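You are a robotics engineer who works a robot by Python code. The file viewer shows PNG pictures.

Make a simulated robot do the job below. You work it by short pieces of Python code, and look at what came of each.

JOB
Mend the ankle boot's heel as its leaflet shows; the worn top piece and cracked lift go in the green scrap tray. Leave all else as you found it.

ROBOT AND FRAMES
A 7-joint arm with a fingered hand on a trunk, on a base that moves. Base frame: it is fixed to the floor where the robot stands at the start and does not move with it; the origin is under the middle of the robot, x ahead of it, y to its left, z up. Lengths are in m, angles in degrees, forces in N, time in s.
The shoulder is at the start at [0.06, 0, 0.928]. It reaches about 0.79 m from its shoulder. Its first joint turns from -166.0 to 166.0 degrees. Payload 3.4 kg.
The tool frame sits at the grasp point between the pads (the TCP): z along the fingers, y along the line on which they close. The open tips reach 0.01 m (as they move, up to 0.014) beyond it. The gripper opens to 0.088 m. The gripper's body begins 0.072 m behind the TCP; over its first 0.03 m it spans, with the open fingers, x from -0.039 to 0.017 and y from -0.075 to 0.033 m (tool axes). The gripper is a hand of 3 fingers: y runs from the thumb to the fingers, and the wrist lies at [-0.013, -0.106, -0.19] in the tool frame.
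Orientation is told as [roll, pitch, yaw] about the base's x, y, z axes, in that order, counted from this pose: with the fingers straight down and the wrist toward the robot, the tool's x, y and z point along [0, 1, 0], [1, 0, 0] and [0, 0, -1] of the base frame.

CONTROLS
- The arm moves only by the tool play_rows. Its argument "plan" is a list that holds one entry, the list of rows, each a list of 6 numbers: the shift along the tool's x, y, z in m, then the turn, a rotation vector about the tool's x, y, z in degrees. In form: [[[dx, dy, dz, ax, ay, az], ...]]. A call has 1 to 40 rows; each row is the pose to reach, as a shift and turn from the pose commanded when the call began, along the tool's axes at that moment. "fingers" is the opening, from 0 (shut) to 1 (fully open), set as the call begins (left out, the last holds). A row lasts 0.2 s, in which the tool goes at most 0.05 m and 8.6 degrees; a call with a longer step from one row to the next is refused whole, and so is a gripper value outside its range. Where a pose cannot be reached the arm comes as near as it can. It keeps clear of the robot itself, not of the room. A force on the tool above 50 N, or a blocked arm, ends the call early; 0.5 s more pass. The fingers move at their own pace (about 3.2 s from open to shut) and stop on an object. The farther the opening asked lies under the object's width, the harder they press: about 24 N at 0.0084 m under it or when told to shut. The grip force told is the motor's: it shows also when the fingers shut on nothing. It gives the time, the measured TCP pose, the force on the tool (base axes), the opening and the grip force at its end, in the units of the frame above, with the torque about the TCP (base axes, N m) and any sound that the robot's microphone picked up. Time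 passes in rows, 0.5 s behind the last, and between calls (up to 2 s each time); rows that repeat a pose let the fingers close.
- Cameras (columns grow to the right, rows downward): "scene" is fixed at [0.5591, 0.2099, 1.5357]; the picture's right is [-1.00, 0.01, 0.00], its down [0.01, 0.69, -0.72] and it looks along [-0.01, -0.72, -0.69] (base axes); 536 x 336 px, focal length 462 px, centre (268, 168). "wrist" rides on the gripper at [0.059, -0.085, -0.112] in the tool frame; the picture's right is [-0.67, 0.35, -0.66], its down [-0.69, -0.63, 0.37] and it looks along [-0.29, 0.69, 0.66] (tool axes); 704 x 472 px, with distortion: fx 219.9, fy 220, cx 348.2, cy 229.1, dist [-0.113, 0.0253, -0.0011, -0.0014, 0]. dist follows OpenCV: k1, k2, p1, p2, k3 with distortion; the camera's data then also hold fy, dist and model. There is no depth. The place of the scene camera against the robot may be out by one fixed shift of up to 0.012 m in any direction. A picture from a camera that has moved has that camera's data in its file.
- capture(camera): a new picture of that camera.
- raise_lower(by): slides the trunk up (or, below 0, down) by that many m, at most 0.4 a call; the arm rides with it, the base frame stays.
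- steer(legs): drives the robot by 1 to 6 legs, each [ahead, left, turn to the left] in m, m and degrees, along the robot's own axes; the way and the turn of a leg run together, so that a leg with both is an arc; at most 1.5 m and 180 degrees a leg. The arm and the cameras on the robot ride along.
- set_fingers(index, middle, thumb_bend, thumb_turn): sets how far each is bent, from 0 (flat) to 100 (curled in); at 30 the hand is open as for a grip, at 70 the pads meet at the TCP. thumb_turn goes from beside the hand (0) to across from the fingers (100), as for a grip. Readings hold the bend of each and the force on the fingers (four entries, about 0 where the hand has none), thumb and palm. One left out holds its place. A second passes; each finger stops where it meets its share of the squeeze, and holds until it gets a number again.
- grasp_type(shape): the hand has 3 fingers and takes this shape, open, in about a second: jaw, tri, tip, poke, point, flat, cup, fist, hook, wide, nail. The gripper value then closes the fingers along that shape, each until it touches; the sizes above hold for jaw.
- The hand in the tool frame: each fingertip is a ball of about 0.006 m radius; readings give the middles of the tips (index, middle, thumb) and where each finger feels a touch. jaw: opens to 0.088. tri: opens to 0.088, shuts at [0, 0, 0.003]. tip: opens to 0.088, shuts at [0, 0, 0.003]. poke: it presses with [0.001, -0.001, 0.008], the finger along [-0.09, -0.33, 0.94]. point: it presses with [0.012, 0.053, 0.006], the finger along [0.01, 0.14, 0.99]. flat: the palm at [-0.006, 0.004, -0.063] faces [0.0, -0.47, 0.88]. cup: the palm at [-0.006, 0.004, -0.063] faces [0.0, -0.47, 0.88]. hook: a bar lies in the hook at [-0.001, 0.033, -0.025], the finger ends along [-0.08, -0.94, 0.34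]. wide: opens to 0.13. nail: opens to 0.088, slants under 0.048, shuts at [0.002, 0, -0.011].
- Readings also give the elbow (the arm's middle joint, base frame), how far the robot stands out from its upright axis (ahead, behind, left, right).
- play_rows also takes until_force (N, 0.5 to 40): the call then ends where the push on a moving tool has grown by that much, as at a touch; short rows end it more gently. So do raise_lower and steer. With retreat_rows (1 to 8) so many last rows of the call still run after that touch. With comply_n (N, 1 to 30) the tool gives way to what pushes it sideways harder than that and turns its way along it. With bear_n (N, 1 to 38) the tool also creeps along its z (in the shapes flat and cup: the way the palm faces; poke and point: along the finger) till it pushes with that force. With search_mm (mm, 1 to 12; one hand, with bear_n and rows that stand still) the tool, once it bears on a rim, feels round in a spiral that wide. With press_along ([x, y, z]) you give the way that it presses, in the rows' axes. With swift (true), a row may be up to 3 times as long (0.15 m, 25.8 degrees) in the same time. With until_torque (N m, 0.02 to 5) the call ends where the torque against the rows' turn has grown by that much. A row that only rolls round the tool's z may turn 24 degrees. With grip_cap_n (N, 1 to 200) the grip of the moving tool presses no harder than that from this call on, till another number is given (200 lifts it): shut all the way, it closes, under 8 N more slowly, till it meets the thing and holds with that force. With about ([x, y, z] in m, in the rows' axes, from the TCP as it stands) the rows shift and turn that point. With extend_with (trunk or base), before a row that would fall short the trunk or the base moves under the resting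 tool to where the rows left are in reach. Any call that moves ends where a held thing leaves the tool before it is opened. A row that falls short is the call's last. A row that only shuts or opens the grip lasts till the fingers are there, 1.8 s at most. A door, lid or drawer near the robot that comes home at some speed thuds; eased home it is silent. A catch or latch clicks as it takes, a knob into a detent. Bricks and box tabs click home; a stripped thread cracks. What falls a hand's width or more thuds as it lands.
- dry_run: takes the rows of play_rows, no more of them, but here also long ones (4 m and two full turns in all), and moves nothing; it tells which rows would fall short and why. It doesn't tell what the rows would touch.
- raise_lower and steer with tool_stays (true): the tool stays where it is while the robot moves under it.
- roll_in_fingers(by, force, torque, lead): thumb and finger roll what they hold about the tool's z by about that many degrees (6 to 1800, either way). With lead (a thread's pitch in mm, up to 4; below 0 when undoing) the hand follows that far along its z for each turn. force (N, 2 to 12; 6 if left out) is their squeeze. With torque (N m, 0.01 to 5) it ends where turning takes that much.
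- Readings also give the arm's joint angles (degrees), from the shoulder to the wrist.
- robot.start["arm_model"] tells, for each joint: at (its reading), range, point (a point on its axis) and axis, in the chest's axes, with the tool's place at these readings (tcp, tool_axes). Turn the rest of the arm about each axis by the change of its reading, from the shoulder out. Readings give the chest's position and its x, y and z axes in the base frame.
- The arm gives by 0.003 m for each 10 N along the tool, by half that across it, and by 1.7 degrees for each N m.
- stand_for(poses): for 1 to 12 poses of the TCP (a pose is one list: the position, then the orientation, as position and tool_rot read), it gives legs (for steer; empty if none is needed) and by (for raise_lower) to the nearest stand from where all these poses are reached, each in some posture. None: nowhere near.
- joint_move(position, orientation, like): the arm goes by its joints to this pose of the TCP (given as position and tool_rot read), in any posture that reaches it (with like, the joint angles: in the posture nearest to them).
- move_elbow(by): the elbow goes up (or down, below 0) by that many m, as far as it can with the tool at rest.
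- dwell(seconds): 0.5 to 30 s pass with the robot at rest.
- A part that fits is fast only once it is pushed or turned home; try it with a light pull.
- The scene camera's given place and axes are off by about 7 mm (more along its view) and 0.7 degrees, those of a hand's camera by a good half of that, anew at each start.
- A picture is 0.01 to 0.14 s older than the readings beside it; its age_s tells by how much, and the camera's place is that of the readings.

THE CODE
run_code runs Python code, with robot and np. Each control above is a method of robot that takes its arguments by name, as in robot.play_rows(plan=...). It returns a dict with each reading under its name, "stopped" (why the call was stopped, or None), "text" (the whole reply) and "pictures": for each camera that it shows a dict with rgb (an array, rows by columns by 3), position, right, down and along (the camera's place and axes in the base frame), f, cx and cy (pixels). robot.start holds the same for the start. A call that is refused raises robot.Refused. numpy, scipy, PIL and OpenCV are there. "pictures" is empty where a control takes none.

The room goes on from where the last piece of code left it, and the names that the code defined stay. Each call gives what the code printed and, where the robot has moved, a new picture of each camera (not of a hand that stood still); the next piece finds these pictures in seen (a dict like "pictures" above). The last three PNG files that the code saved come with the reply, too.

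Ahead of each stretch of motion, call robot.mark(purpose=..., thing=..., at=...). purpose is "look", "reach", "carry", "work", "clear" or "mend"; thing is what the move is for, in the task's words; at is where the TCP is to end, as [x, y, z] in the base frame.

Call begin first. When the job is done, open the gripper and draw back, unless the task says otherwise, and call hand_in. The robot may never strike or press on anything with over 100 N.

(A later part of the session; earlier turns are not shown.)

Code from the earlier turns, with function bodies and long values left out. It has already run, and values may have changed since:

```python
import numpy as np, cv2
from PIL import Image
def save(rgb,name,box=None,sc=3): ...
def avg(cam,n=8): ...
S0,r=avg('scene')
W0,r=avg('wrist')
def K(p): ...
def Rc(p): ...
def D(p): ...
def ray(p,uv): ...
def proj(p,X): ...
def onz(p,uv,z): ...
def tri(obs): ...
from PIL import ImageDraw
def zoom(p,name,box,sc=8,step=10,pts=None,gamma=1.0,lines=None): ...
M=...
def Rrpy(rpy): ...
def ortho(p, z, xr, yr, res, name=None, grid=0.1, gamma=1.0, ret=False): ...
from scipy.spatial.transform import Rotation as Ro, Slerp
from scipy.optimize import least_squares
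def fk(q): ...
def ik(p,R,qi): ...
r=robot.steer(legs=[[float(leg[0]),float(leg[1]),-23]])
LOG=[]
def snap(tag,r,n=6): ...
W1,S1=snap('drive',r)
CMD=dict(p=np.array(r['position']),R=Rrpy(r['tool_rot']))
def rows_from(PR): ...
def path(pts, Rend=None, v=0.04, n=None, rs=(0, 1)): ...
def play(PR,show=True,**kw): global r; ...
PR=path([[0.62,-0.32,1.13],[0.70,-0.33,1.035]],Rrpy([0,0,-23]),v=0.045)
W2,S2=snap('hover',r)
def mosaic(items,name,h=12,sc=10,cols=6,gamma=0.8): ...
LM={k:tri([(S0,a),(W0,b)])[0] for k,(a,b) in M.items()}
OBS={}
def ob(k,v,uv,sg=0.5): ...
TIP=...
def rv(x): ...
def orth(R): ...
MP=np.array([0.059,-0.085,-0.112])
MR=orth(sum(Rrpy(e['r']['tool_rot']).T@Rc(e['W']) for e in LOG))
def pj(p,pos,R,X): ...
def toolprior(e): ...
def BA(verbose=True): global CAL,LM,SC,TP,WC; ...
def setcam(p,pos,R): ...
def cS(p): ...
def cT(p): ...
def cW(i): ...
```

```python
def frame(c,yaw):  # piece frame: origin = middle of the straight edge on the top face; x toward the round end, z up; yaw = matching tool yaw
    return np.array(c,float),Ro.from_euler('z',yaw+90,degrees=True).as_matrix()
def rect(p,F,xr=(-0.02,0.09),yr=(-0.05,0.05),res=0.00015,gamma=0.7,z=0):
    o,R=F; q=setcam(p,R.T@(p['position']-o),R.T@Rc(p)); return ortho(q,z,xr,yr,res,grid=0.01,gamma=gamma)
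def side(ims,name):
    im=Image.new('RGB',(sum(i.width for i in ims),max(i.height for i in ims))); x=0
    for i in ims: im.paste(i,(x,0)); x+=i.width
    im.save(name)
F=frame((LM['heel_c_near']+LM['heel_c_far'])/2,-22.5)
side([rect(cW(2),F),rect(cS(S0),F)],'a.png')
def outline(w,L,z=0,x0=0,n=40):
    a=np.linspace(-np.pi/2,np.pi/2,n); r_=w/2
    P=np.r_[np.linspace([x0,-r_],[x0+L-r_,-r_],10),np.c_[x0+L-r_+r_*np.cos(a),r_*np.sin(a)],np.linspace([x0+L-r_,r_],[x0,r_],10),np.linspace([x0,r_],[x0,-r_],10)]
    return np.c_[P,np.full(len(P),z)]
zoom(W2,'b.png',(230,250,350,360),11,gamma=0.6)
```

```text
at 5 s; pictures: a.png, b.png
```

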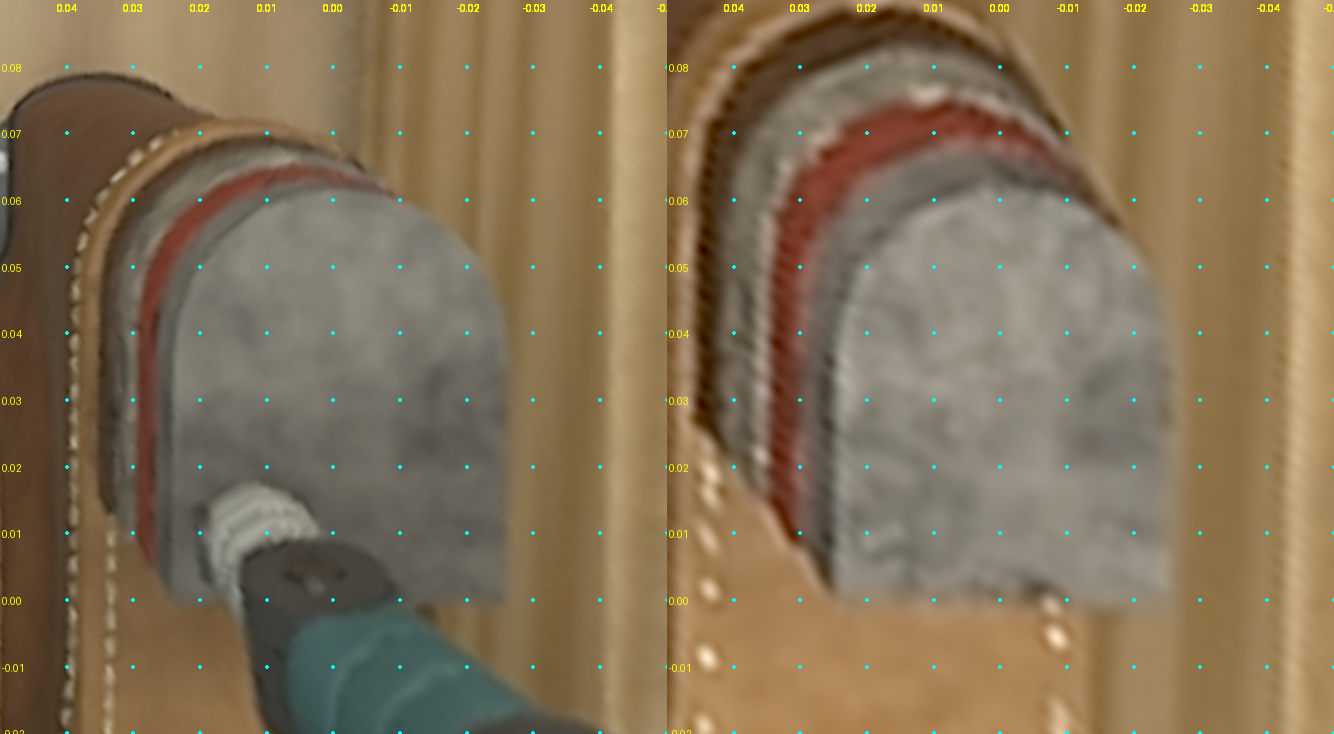

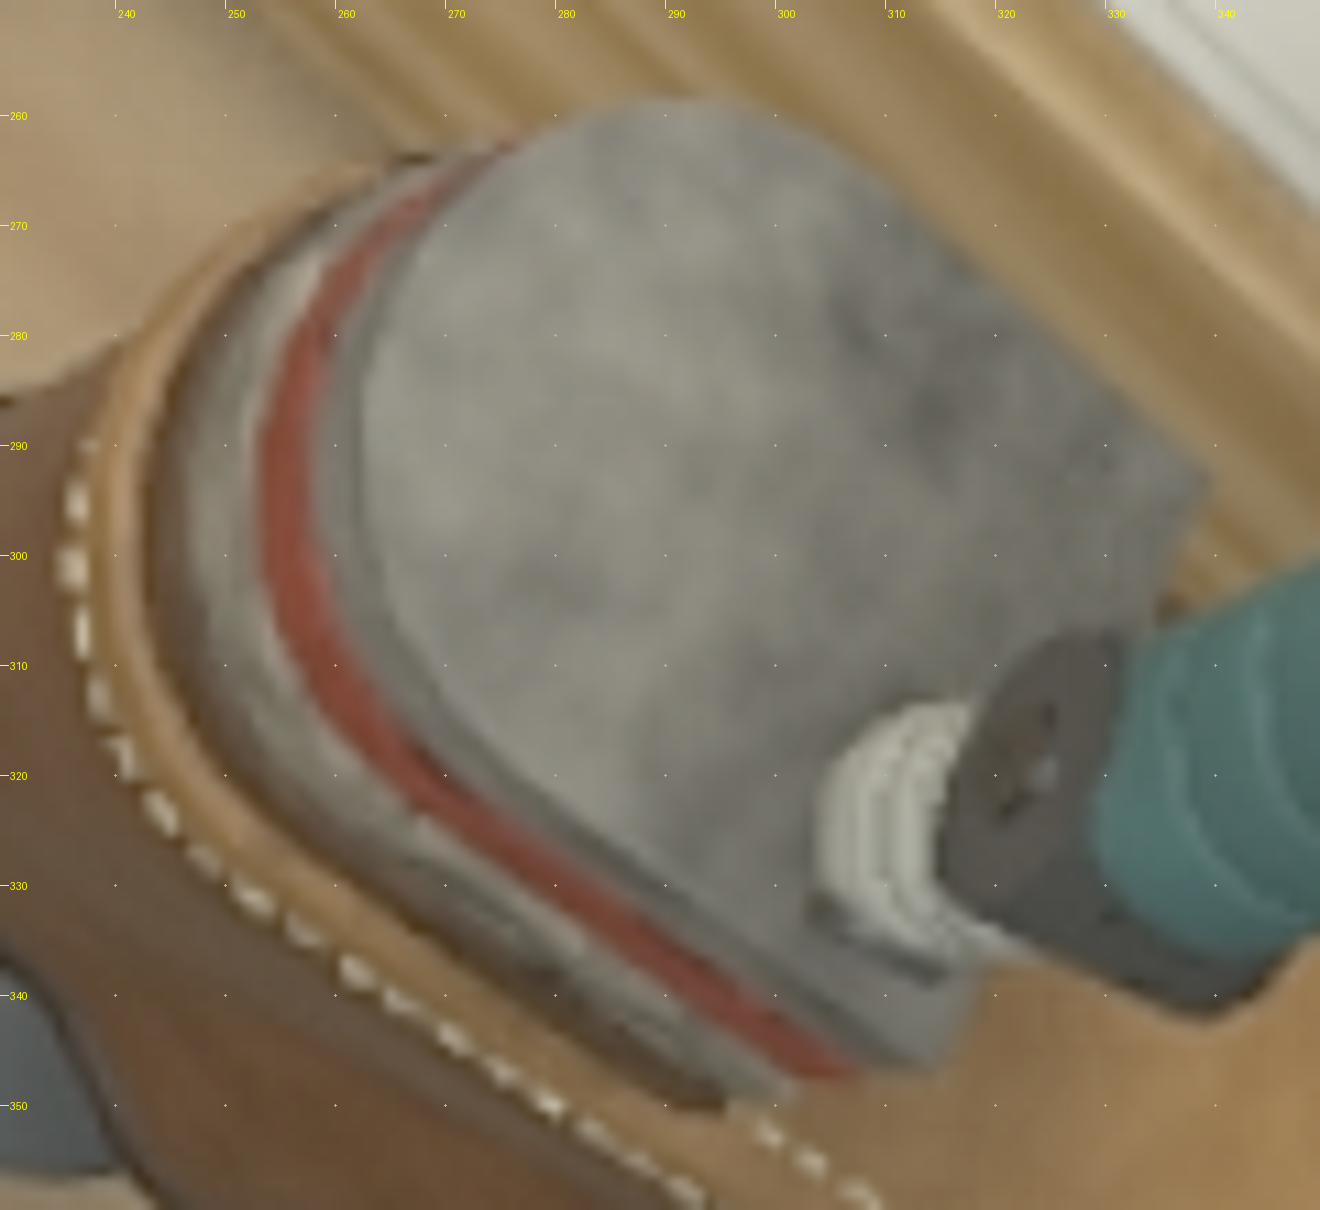

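```python
H=frame(F[0]+F[1]@[0,-0.0008,0],-22.7)
def L2W(F,P): return F[0]+np.atleast_2d(P)@F[1].T
Ft=frame([0.567,-0.177,0.7888],-58); Fb=frame((LM['blk_c1']+LM['blk_c2'])/2,-23)
side([rect(cW(0),Ft,res=0.0002),rect(cW(1),Ft,res=0.0002),rect(cW(2),Ft,res=0.0002)],'a.png')
side([rect(cW(0),Fb,res=0.0002),rect(cW(1),Fb,res=0.0002),rect(cS(S0),Fb,res=0.0002)],'b.png')
# side elevation of the near face (y=+0.026)
Rs=H[1]@np.array([[0,0,1],[1,0,0],[0,1,0.]]).T
Fs=(H[0]+H[1]@[0,0.0255,0],Rs)
Rf=H[1]@np.array([[0,0,1],[0,1,0],[-1,0,0.]]).T
side([rect(c,Fs,(-0.05,0.015),(-0.015,0.06),res=0.0002) for c in (cW(0),cW(1),cW(2),cS(S0))]+[rect(cW(1),(H[0],Rf),(-0.05,0.015),(-0.035,0.035),res=0.0002)],'c.png')
```

```text
at 5 s; pictures: a.png, b.png, c.png
```

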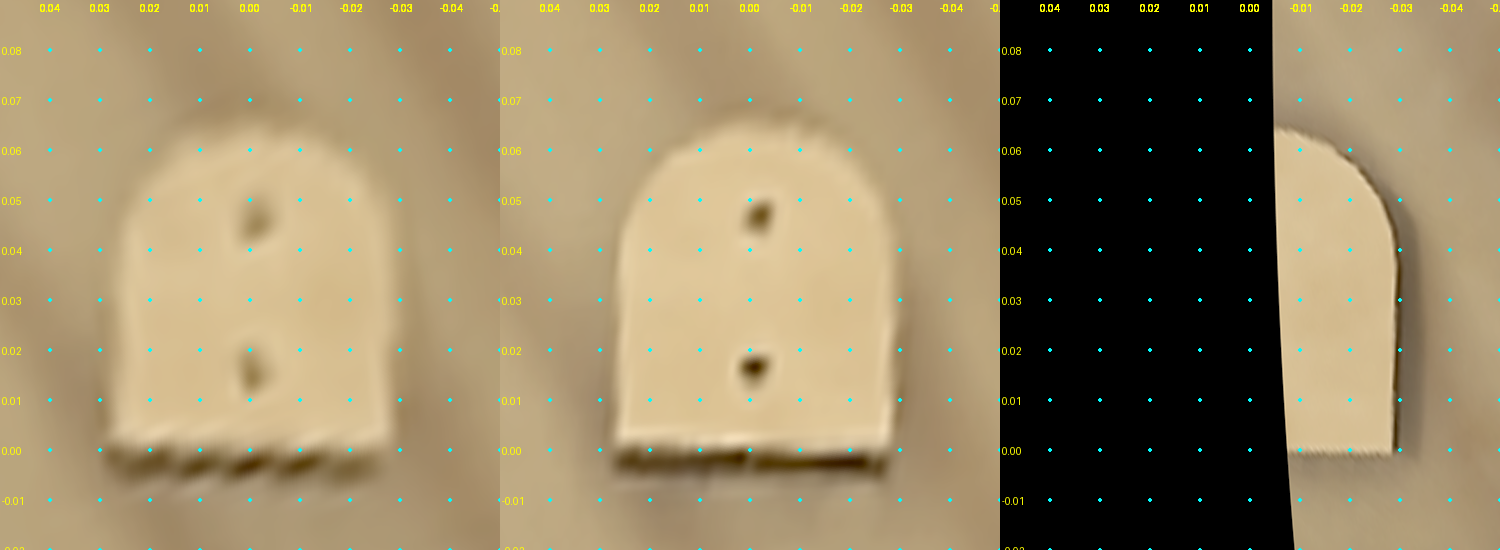

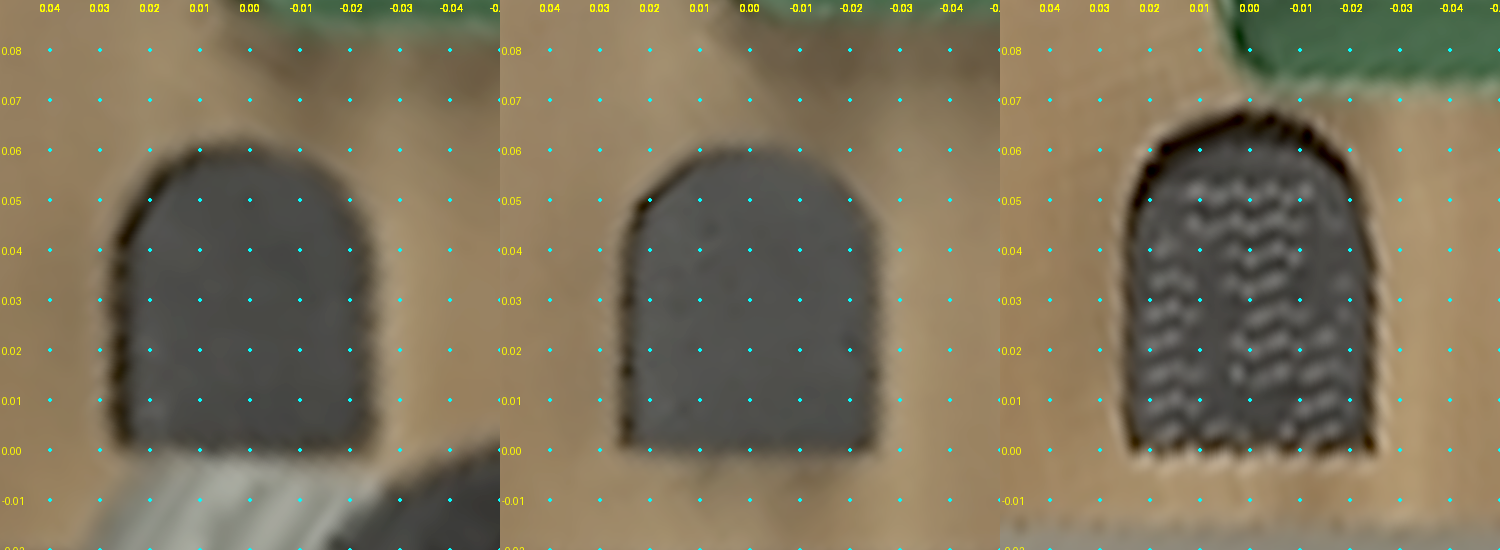

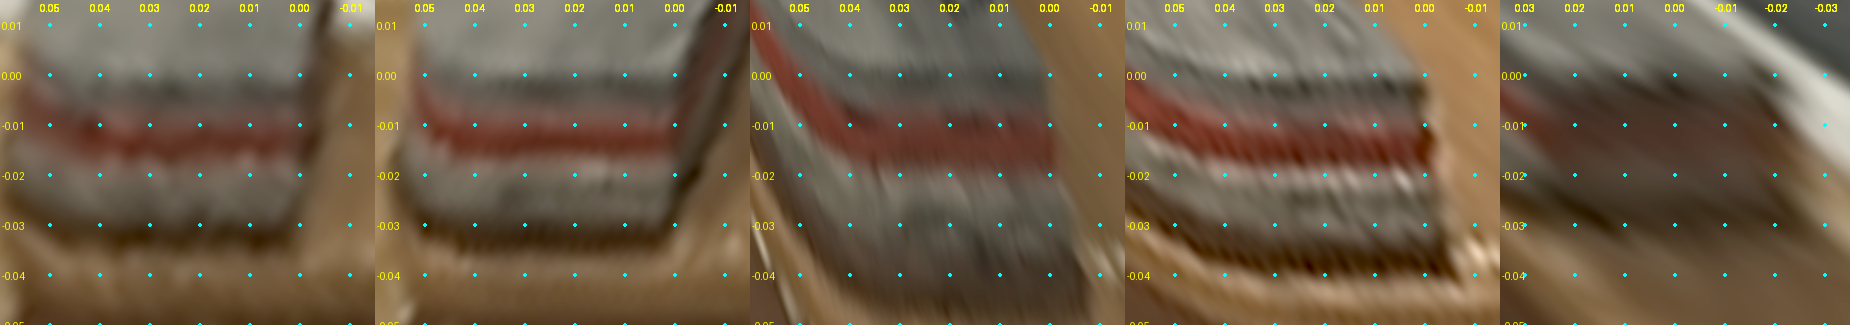

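```python
R0=np.array([[0,1,0],[1,0,0],[0,0,-1.]])
def rpy(R): return Ro.from_matrix(R@R0.T).as_euler('xyz',degrees=True)
print([rpy(t[1]).round(2) for t in TP])
CMD['p']=(TP[2][0]*2+np.array(LOG[2]['r']['position']))/3; CMD['R']=Rrpy((rpy(TP[2][1])+[0,0,-23])/2)
g=L2W(H,[0.030,0,-0.0003])[0]; print(g)
robot.mark(purpose='reach',thing='worn top piece',at=g.round(4).tolist())
play(path([g+[0,0,0.025],g],Rrpy([0,0,-22.7]),n=6),fingers=0.72)
W3,S3=snap('at_top',r)
def look(F,tips=True):
    e=LOG[-1]; w=cW(-1); sc=cS(e['S']); p,R=TP[len(LOG)-1] if len(TP)==len(LOG) else toolprior(e)
    t=p+np.array(e['r']['fingertips'])@R.T
    print('tool',p.round(4),rpy(R).round(2),'tips in piece frame',((t-F[0])@F[1]).round(4).tolist())
    c=proj(sc,p)[0]
    zoom(w,'a.png',(265,190,405,340),8,pts=proj(w,t),gamma=0.7)
    if 0<c[0]<536 and 0<c[1]<336: zoom(sc,'b.png',(c[0]-40,c[1]-35,c[0]+40,c[1]+40),12,pts=proj(sc,t),gamma=0.7)
    side([rect(w,F),rect(sc,F)],'c.png')
look(H)
```

```text
[array([-0.04, -0.05, -0.02]), array([-2.000e-02, -1.000e-01, -2.316e+01]), array([ -0.06,   0.23, -22.77])]
[ 0.68701044 -0.32260821  0.99870874]
t: 6.9
position: [0.6859, -0.3206, 0.9975]
tool_rot: [-0.1, 0.1, -22.6]
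force: [-0.4, 0.1, 0.5]
ft_torque: [-0.03, 0.0, 0.02]
grip_width: 0.064
grip_force: 0.0
shape: jaw
bend: [41.0, 42.0, 41.0, 99.0]
finger forces: [0.0, 0.1, 0.0, 0.0, 0.0, 0.1]
fingertips: [[0.0047, 0.0376, 0.0025], [-0.0088, 0.0377, 0.0032], [-0.0011, -0.0389, 0.0033]]
joint angles: [14.8, 19.7, 7.9, 71.9, 3.2, 52.0, -9.8]
elbow: [0.3168, -0.1314, 1.1621]
joints allow a turn about the tool's z of: [80.0, -60.0]
trunk travel left (down, up): [-0.401, 0.189]
robot x, y, heading: [0.1652, -0.0404, -23.2]
stands out: [0.652, 0.273, 0.273, 0.279]
chest position: [0.1642, -0.0383, 0.9282]
chest axes: [[0.9193, -0.3936, 0.0001], [0.3936, 0.9193, -0.0004], [0.0, 0.0004, 1.0]] 
stopped: None cmd [ 0.687  -0.3226  0.9987]
tool [ 0.6869 -0.3207  0.9991] [  0.     0.07 -22.77] tips in piece frame [[0.0363, -0.0368, -0.0025], [0.0228, -0.0369, -0.0032], [0.0306, 0.0397, -0.0032]]
at 7 s; pictures: scene, wrist, a.png, b.png, c.png
```

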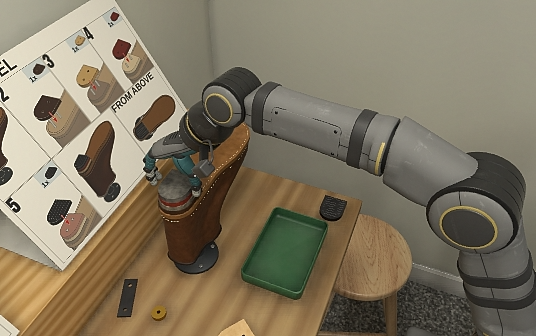

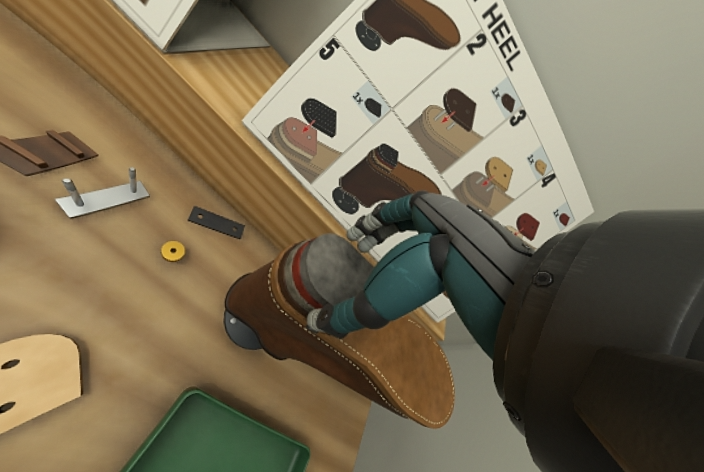

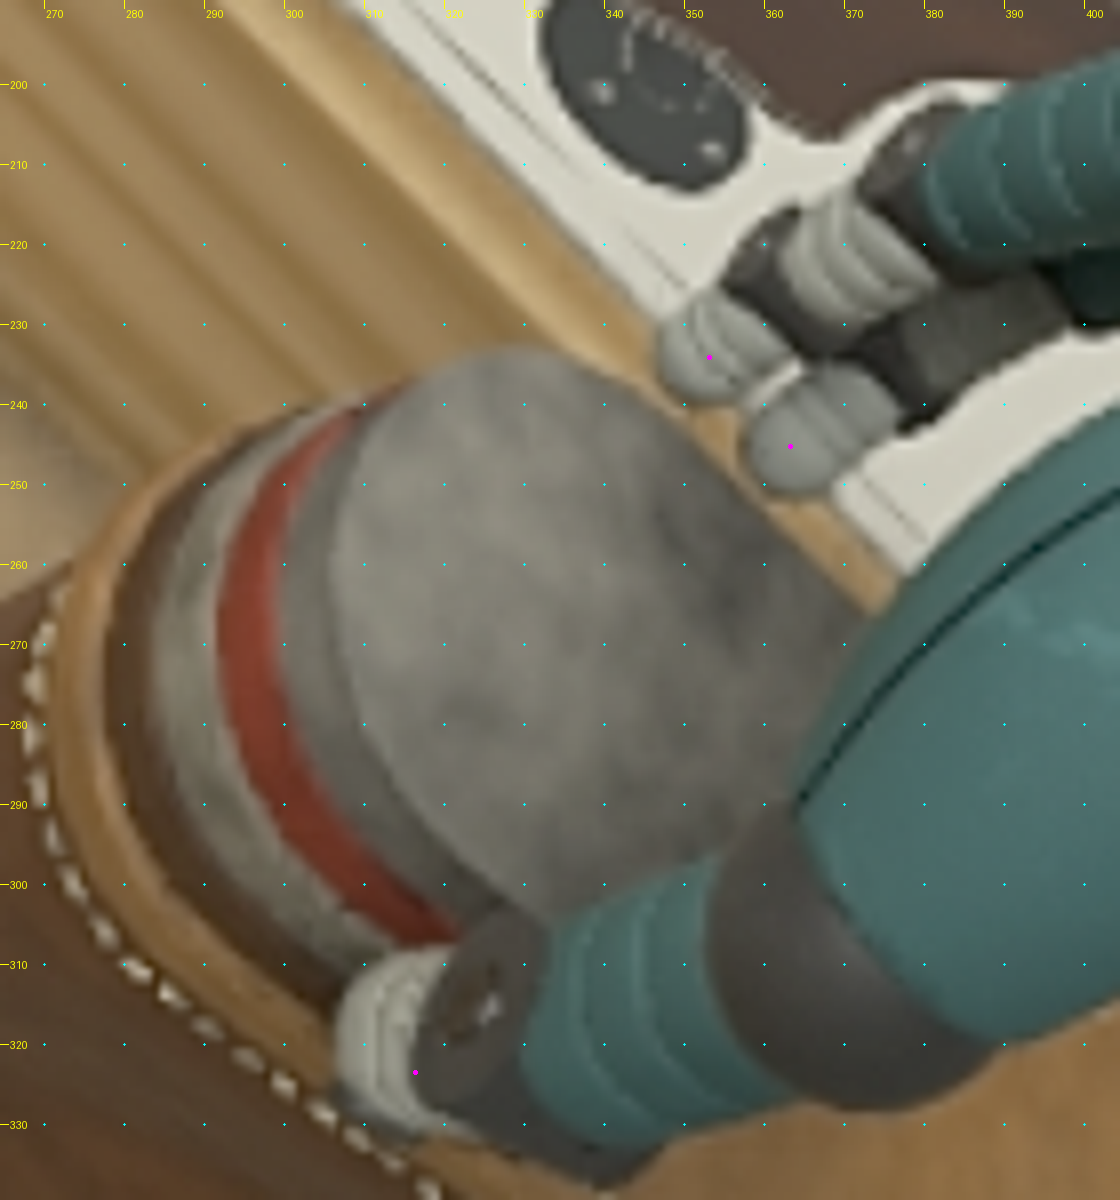

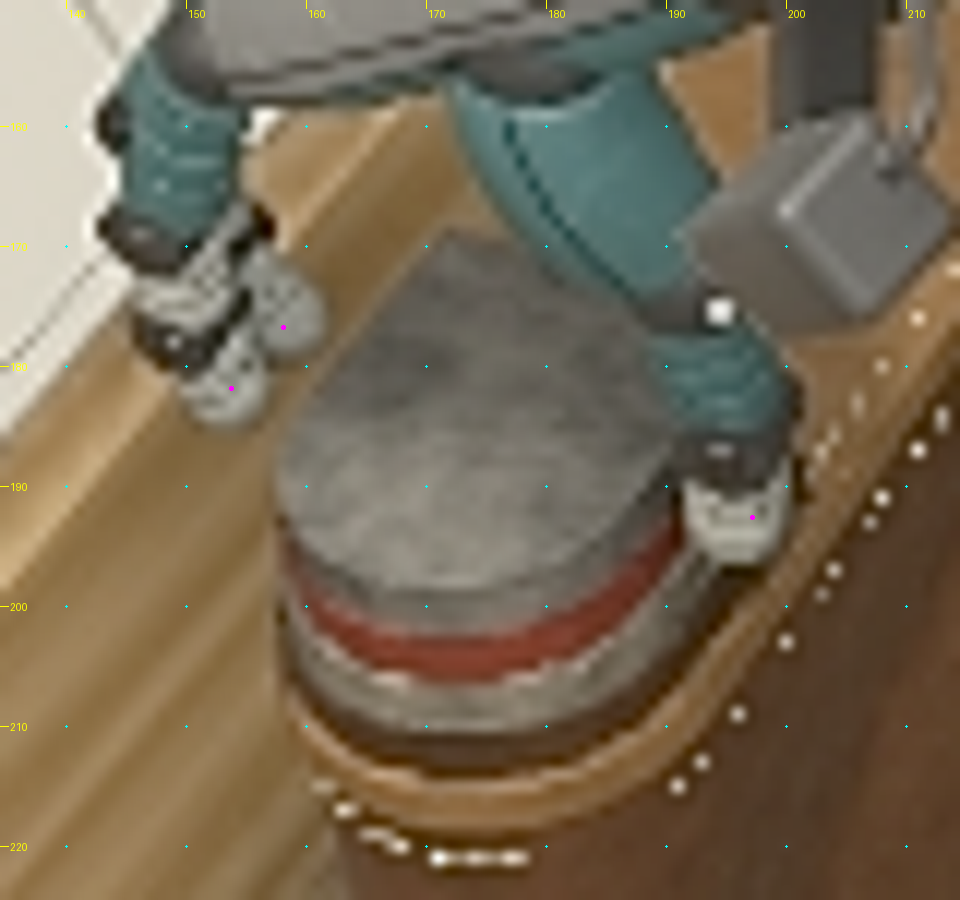

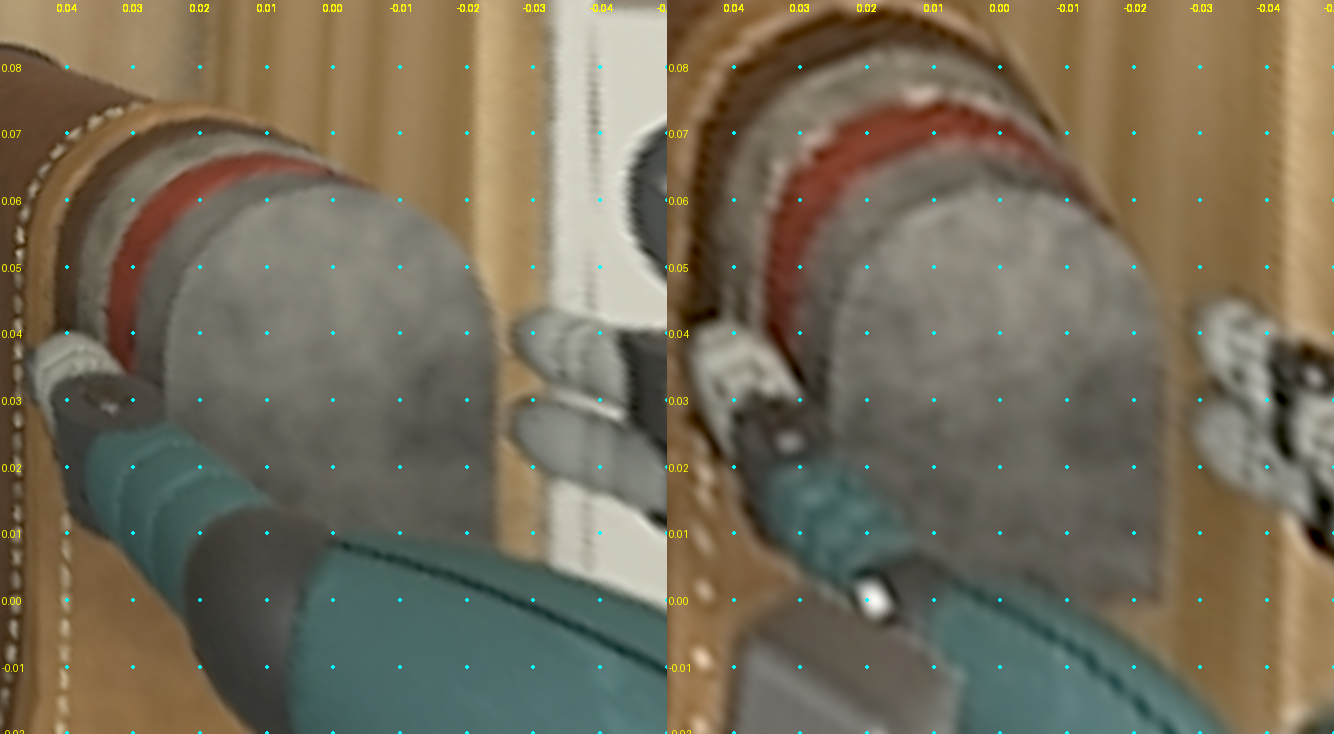

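```python
g=CMD['p']+H[1]@[-0.0005,-0.0005,-0.0007]
play([(g,CMD['R'])]*5,fingers=0.44)
snap('grip_top',r); look(H)
```

```text
t: 9.6
position: [0.6858, -0.3204, 0.9982]
tool_rot: [-0.1, 0.1, -22.6]
force: [-0.1, 1.0, 0.8]
mean force: [0.1, 0.83, 0.07]
ft_torque: [-0.02, 0.02, 0.0]
grip_width: 0.043
grip_force: 13.6
shape: jaw
bend: [50.0, 50.0, 50.0, 100.0]
finger forces: [8.3, 4.7, 0.0, 0.1, 13.2, 0.0]
fingertips: [[0.0055, 0.0266, 0.0028], [-0.0088, 0.0283, 0.0027], [-0.0006, -0.0303, 0.0031]]
touch: [[0.0054, 0.0245, 0.0027], [-0.0089, 0.0239, 0.0033], [-0.0001, -0.0261, 0.0025]]
joint angles: [14.8, 19.9, 7.9, 71.8, 3.2, 52.0, -9.9]
elbow: [0.3173, -0.1328, 1.163]
joints allow a turn about the tool's z of: [80.0, -50.0]
trunk travel left (down, up): [-0.401, 0.189]
robot x, y, heading: [0.1652, -0.0404, -23.2]
stands out: [0.648, 0.273, 0.273, 0.279]
chest position: [0.1642, -0.0382, 0.9282]
chest axes: [[0.9193, -0.3936, 0.0002], [0.3936, 0.9193, -0.0006], [0.0001, 0.0006, 1.0]] 
stopped: None cmd [ 0.6873 -0.3233  0.998 ]
tool [ 0.6876 -0.3209  0.9981] [ 2.000e-02  1.400e-01 -2.264e+01] tips in piece frame [[0.0373, -0.0265, -0.0038], [0.023, -0.0282, -0.0037], [0.0311, 0.0304, -0.004]]
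at 10 s; pictures: scene, wrist, a.png, b.png, c.png
```

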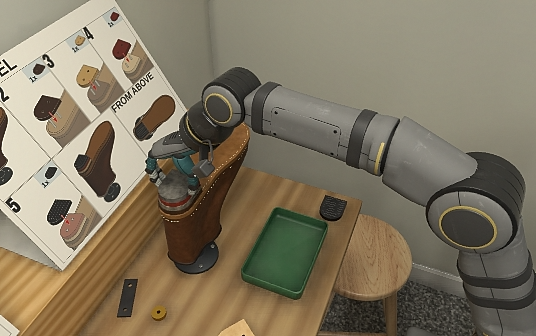

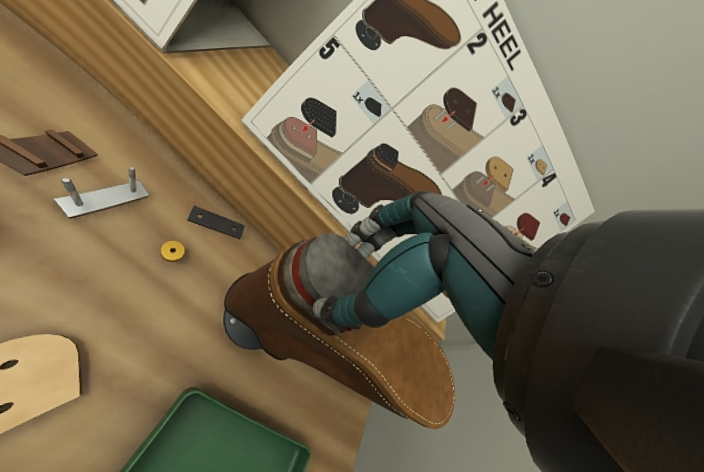

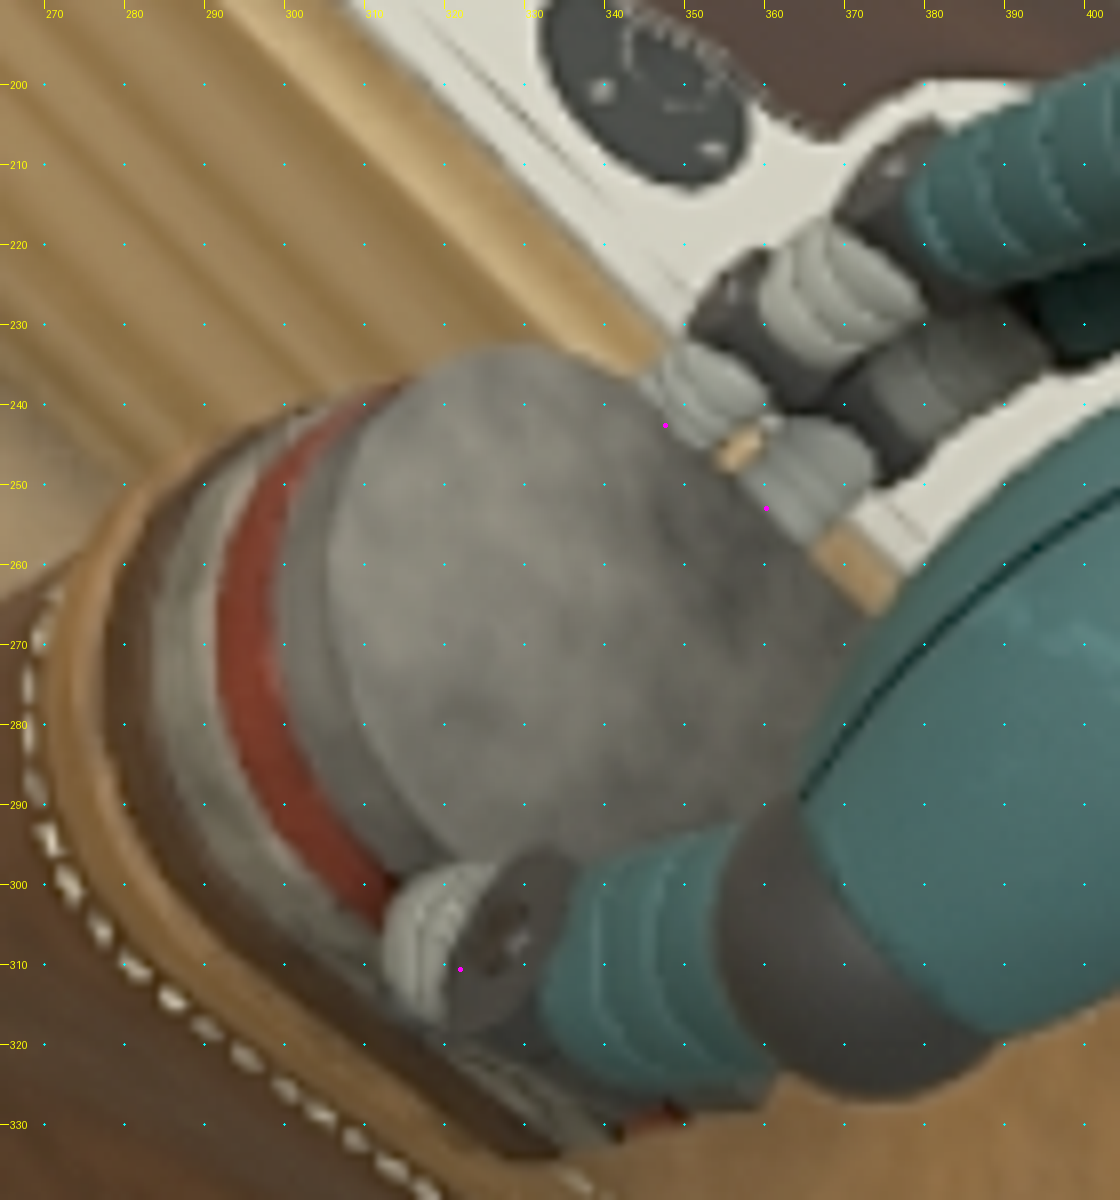

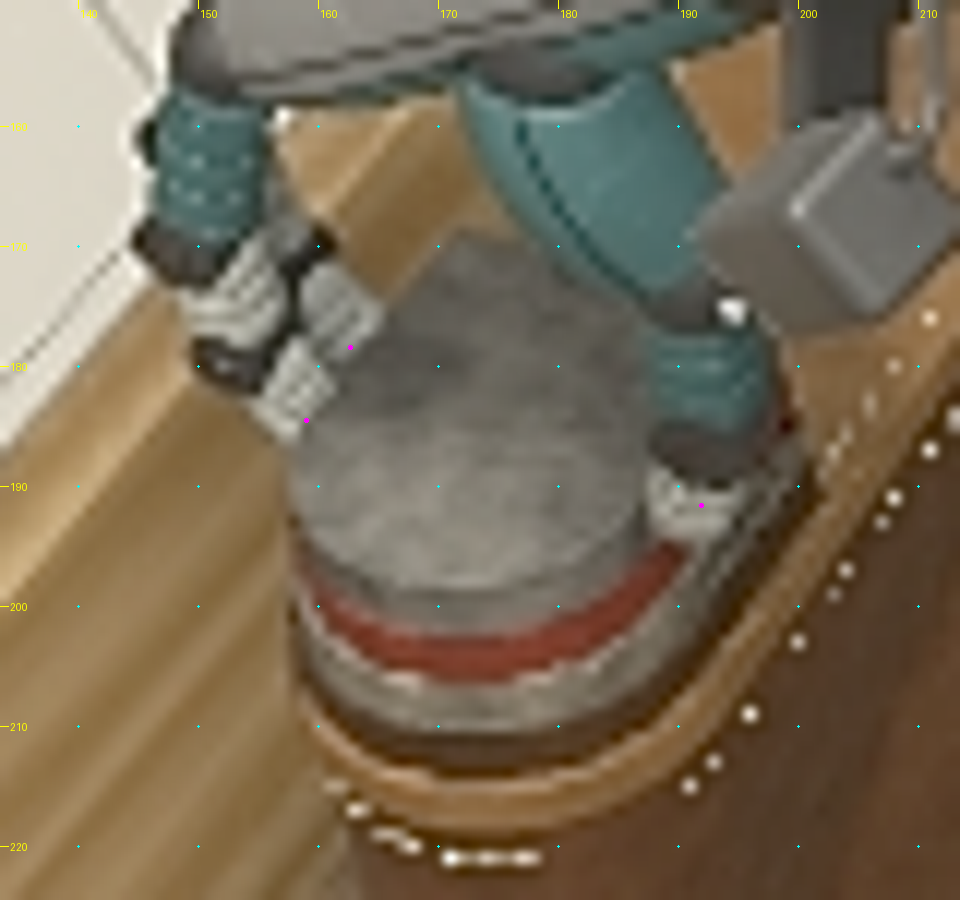

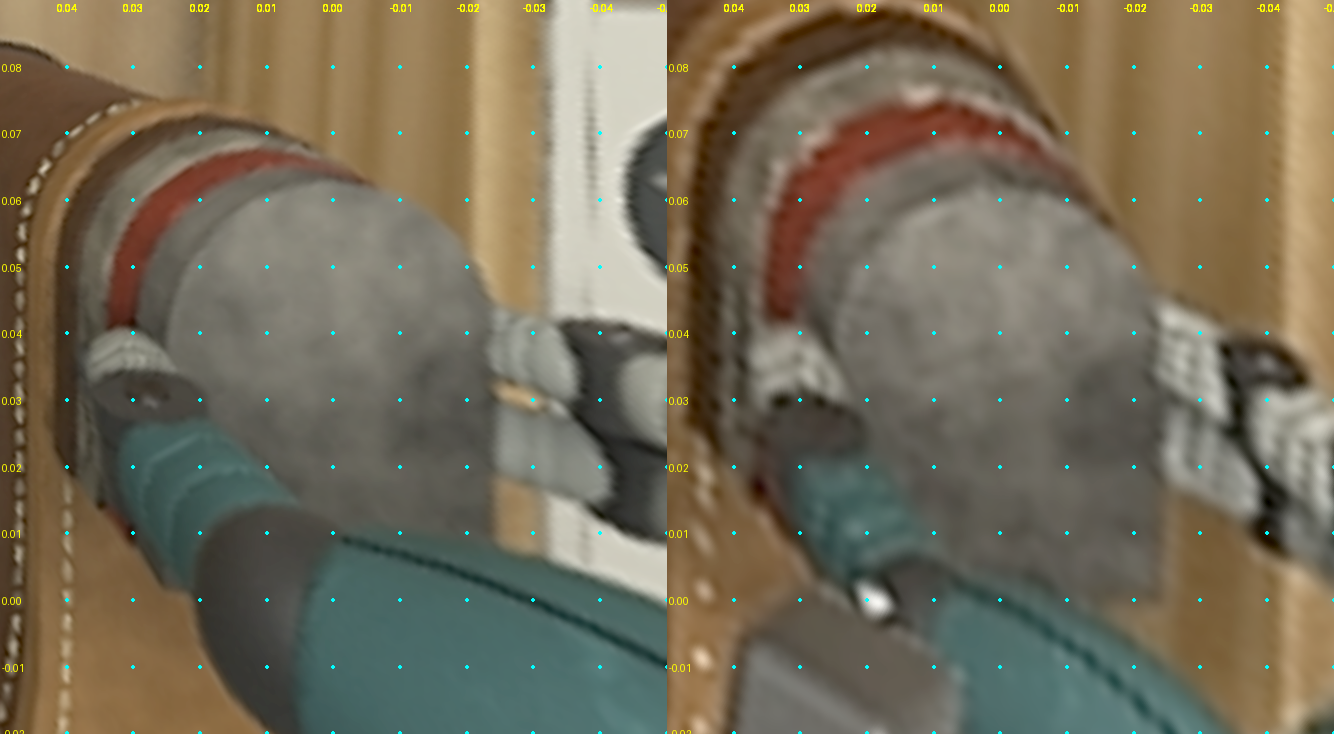

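```python
up=np.array([0,0,1.])
G_top=CMD['p'].copy()
robot.mark(purpose='work',thing='worn top piece (pull off the pins)',at=(G_top+up*0.025).round(4).tolist())
play([(G_top+up*z/1000,CMD['R']) for z in (0,0.3,1,2,3.5,5,7,9,12,16,21,25)],fingers=0.35)
snap('pulled_top',r); Hr=(H[0]-up*0.008,H[1]); look(Hr)
```

```text
t: 12.6
position: [0.686, -0.3206, 1.0223]
tool_rot: [-0.1, 0.1, -22.6]
force: [1.2, 0.3, 0.4]
ft_torque: [-0.02, -0.02, -0.04]
grip_width: 0.0382
grip_force: 21.9
shape: jaw
bend: [51.0, 51.0, 55.0, 100.0]
finger forces: [13.5, 8.3, 0.0, 0.1, 21.6, 0.0]
fingertips: [[0.0055, 0.0266, 0.0028], [-0.0084, 0.0264, 0.0029], [-0.0008, -0.0294, 0.003]]
touch: [[0.0035, 0.0245, 0.0033], [-0.0092, 0.0229, 0.0028], [-0.001, -0.0255, 0.0024]]
joint angles: [14.5, 20.9, 7.7, 65.8, 2.9, 57.0, -9.4]
elbow: [0.324, -0.1348, 1.1593]
joints allow a turn about the tool's z of: [70.0, -50.0]
trunk travel left (down, up): [-0.401, 0.189]
robot x, y, heading: [0.1652, -0.0404, -23.2]
stands out: [0.648, 0.273, 0.273, 0.279]
chest position: [0.1642, -0.0383, 0.9282]
chest axes: [[0.9193, -0.3936, 0.0001], [0.3936, 0.9193, -0.0004], [0.0001, 0.0004, 1.0]]
heard: pop 
stopped: None cmd [ 0.6873 -0.3233  1.023 ]
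tool [ 0.6875 -0.3228  1.0227] [-2.00e-02  1.40e-01 -2.27e+01] tips in piece frame [[0.0355, -0.0271, 0.0288], [0.0216, -0.0269, 0.0287], [0.0292, 0.0289, 0.0288]]
at 13 s; pictures: scene, wrist, a.png, b.png, c.png
```

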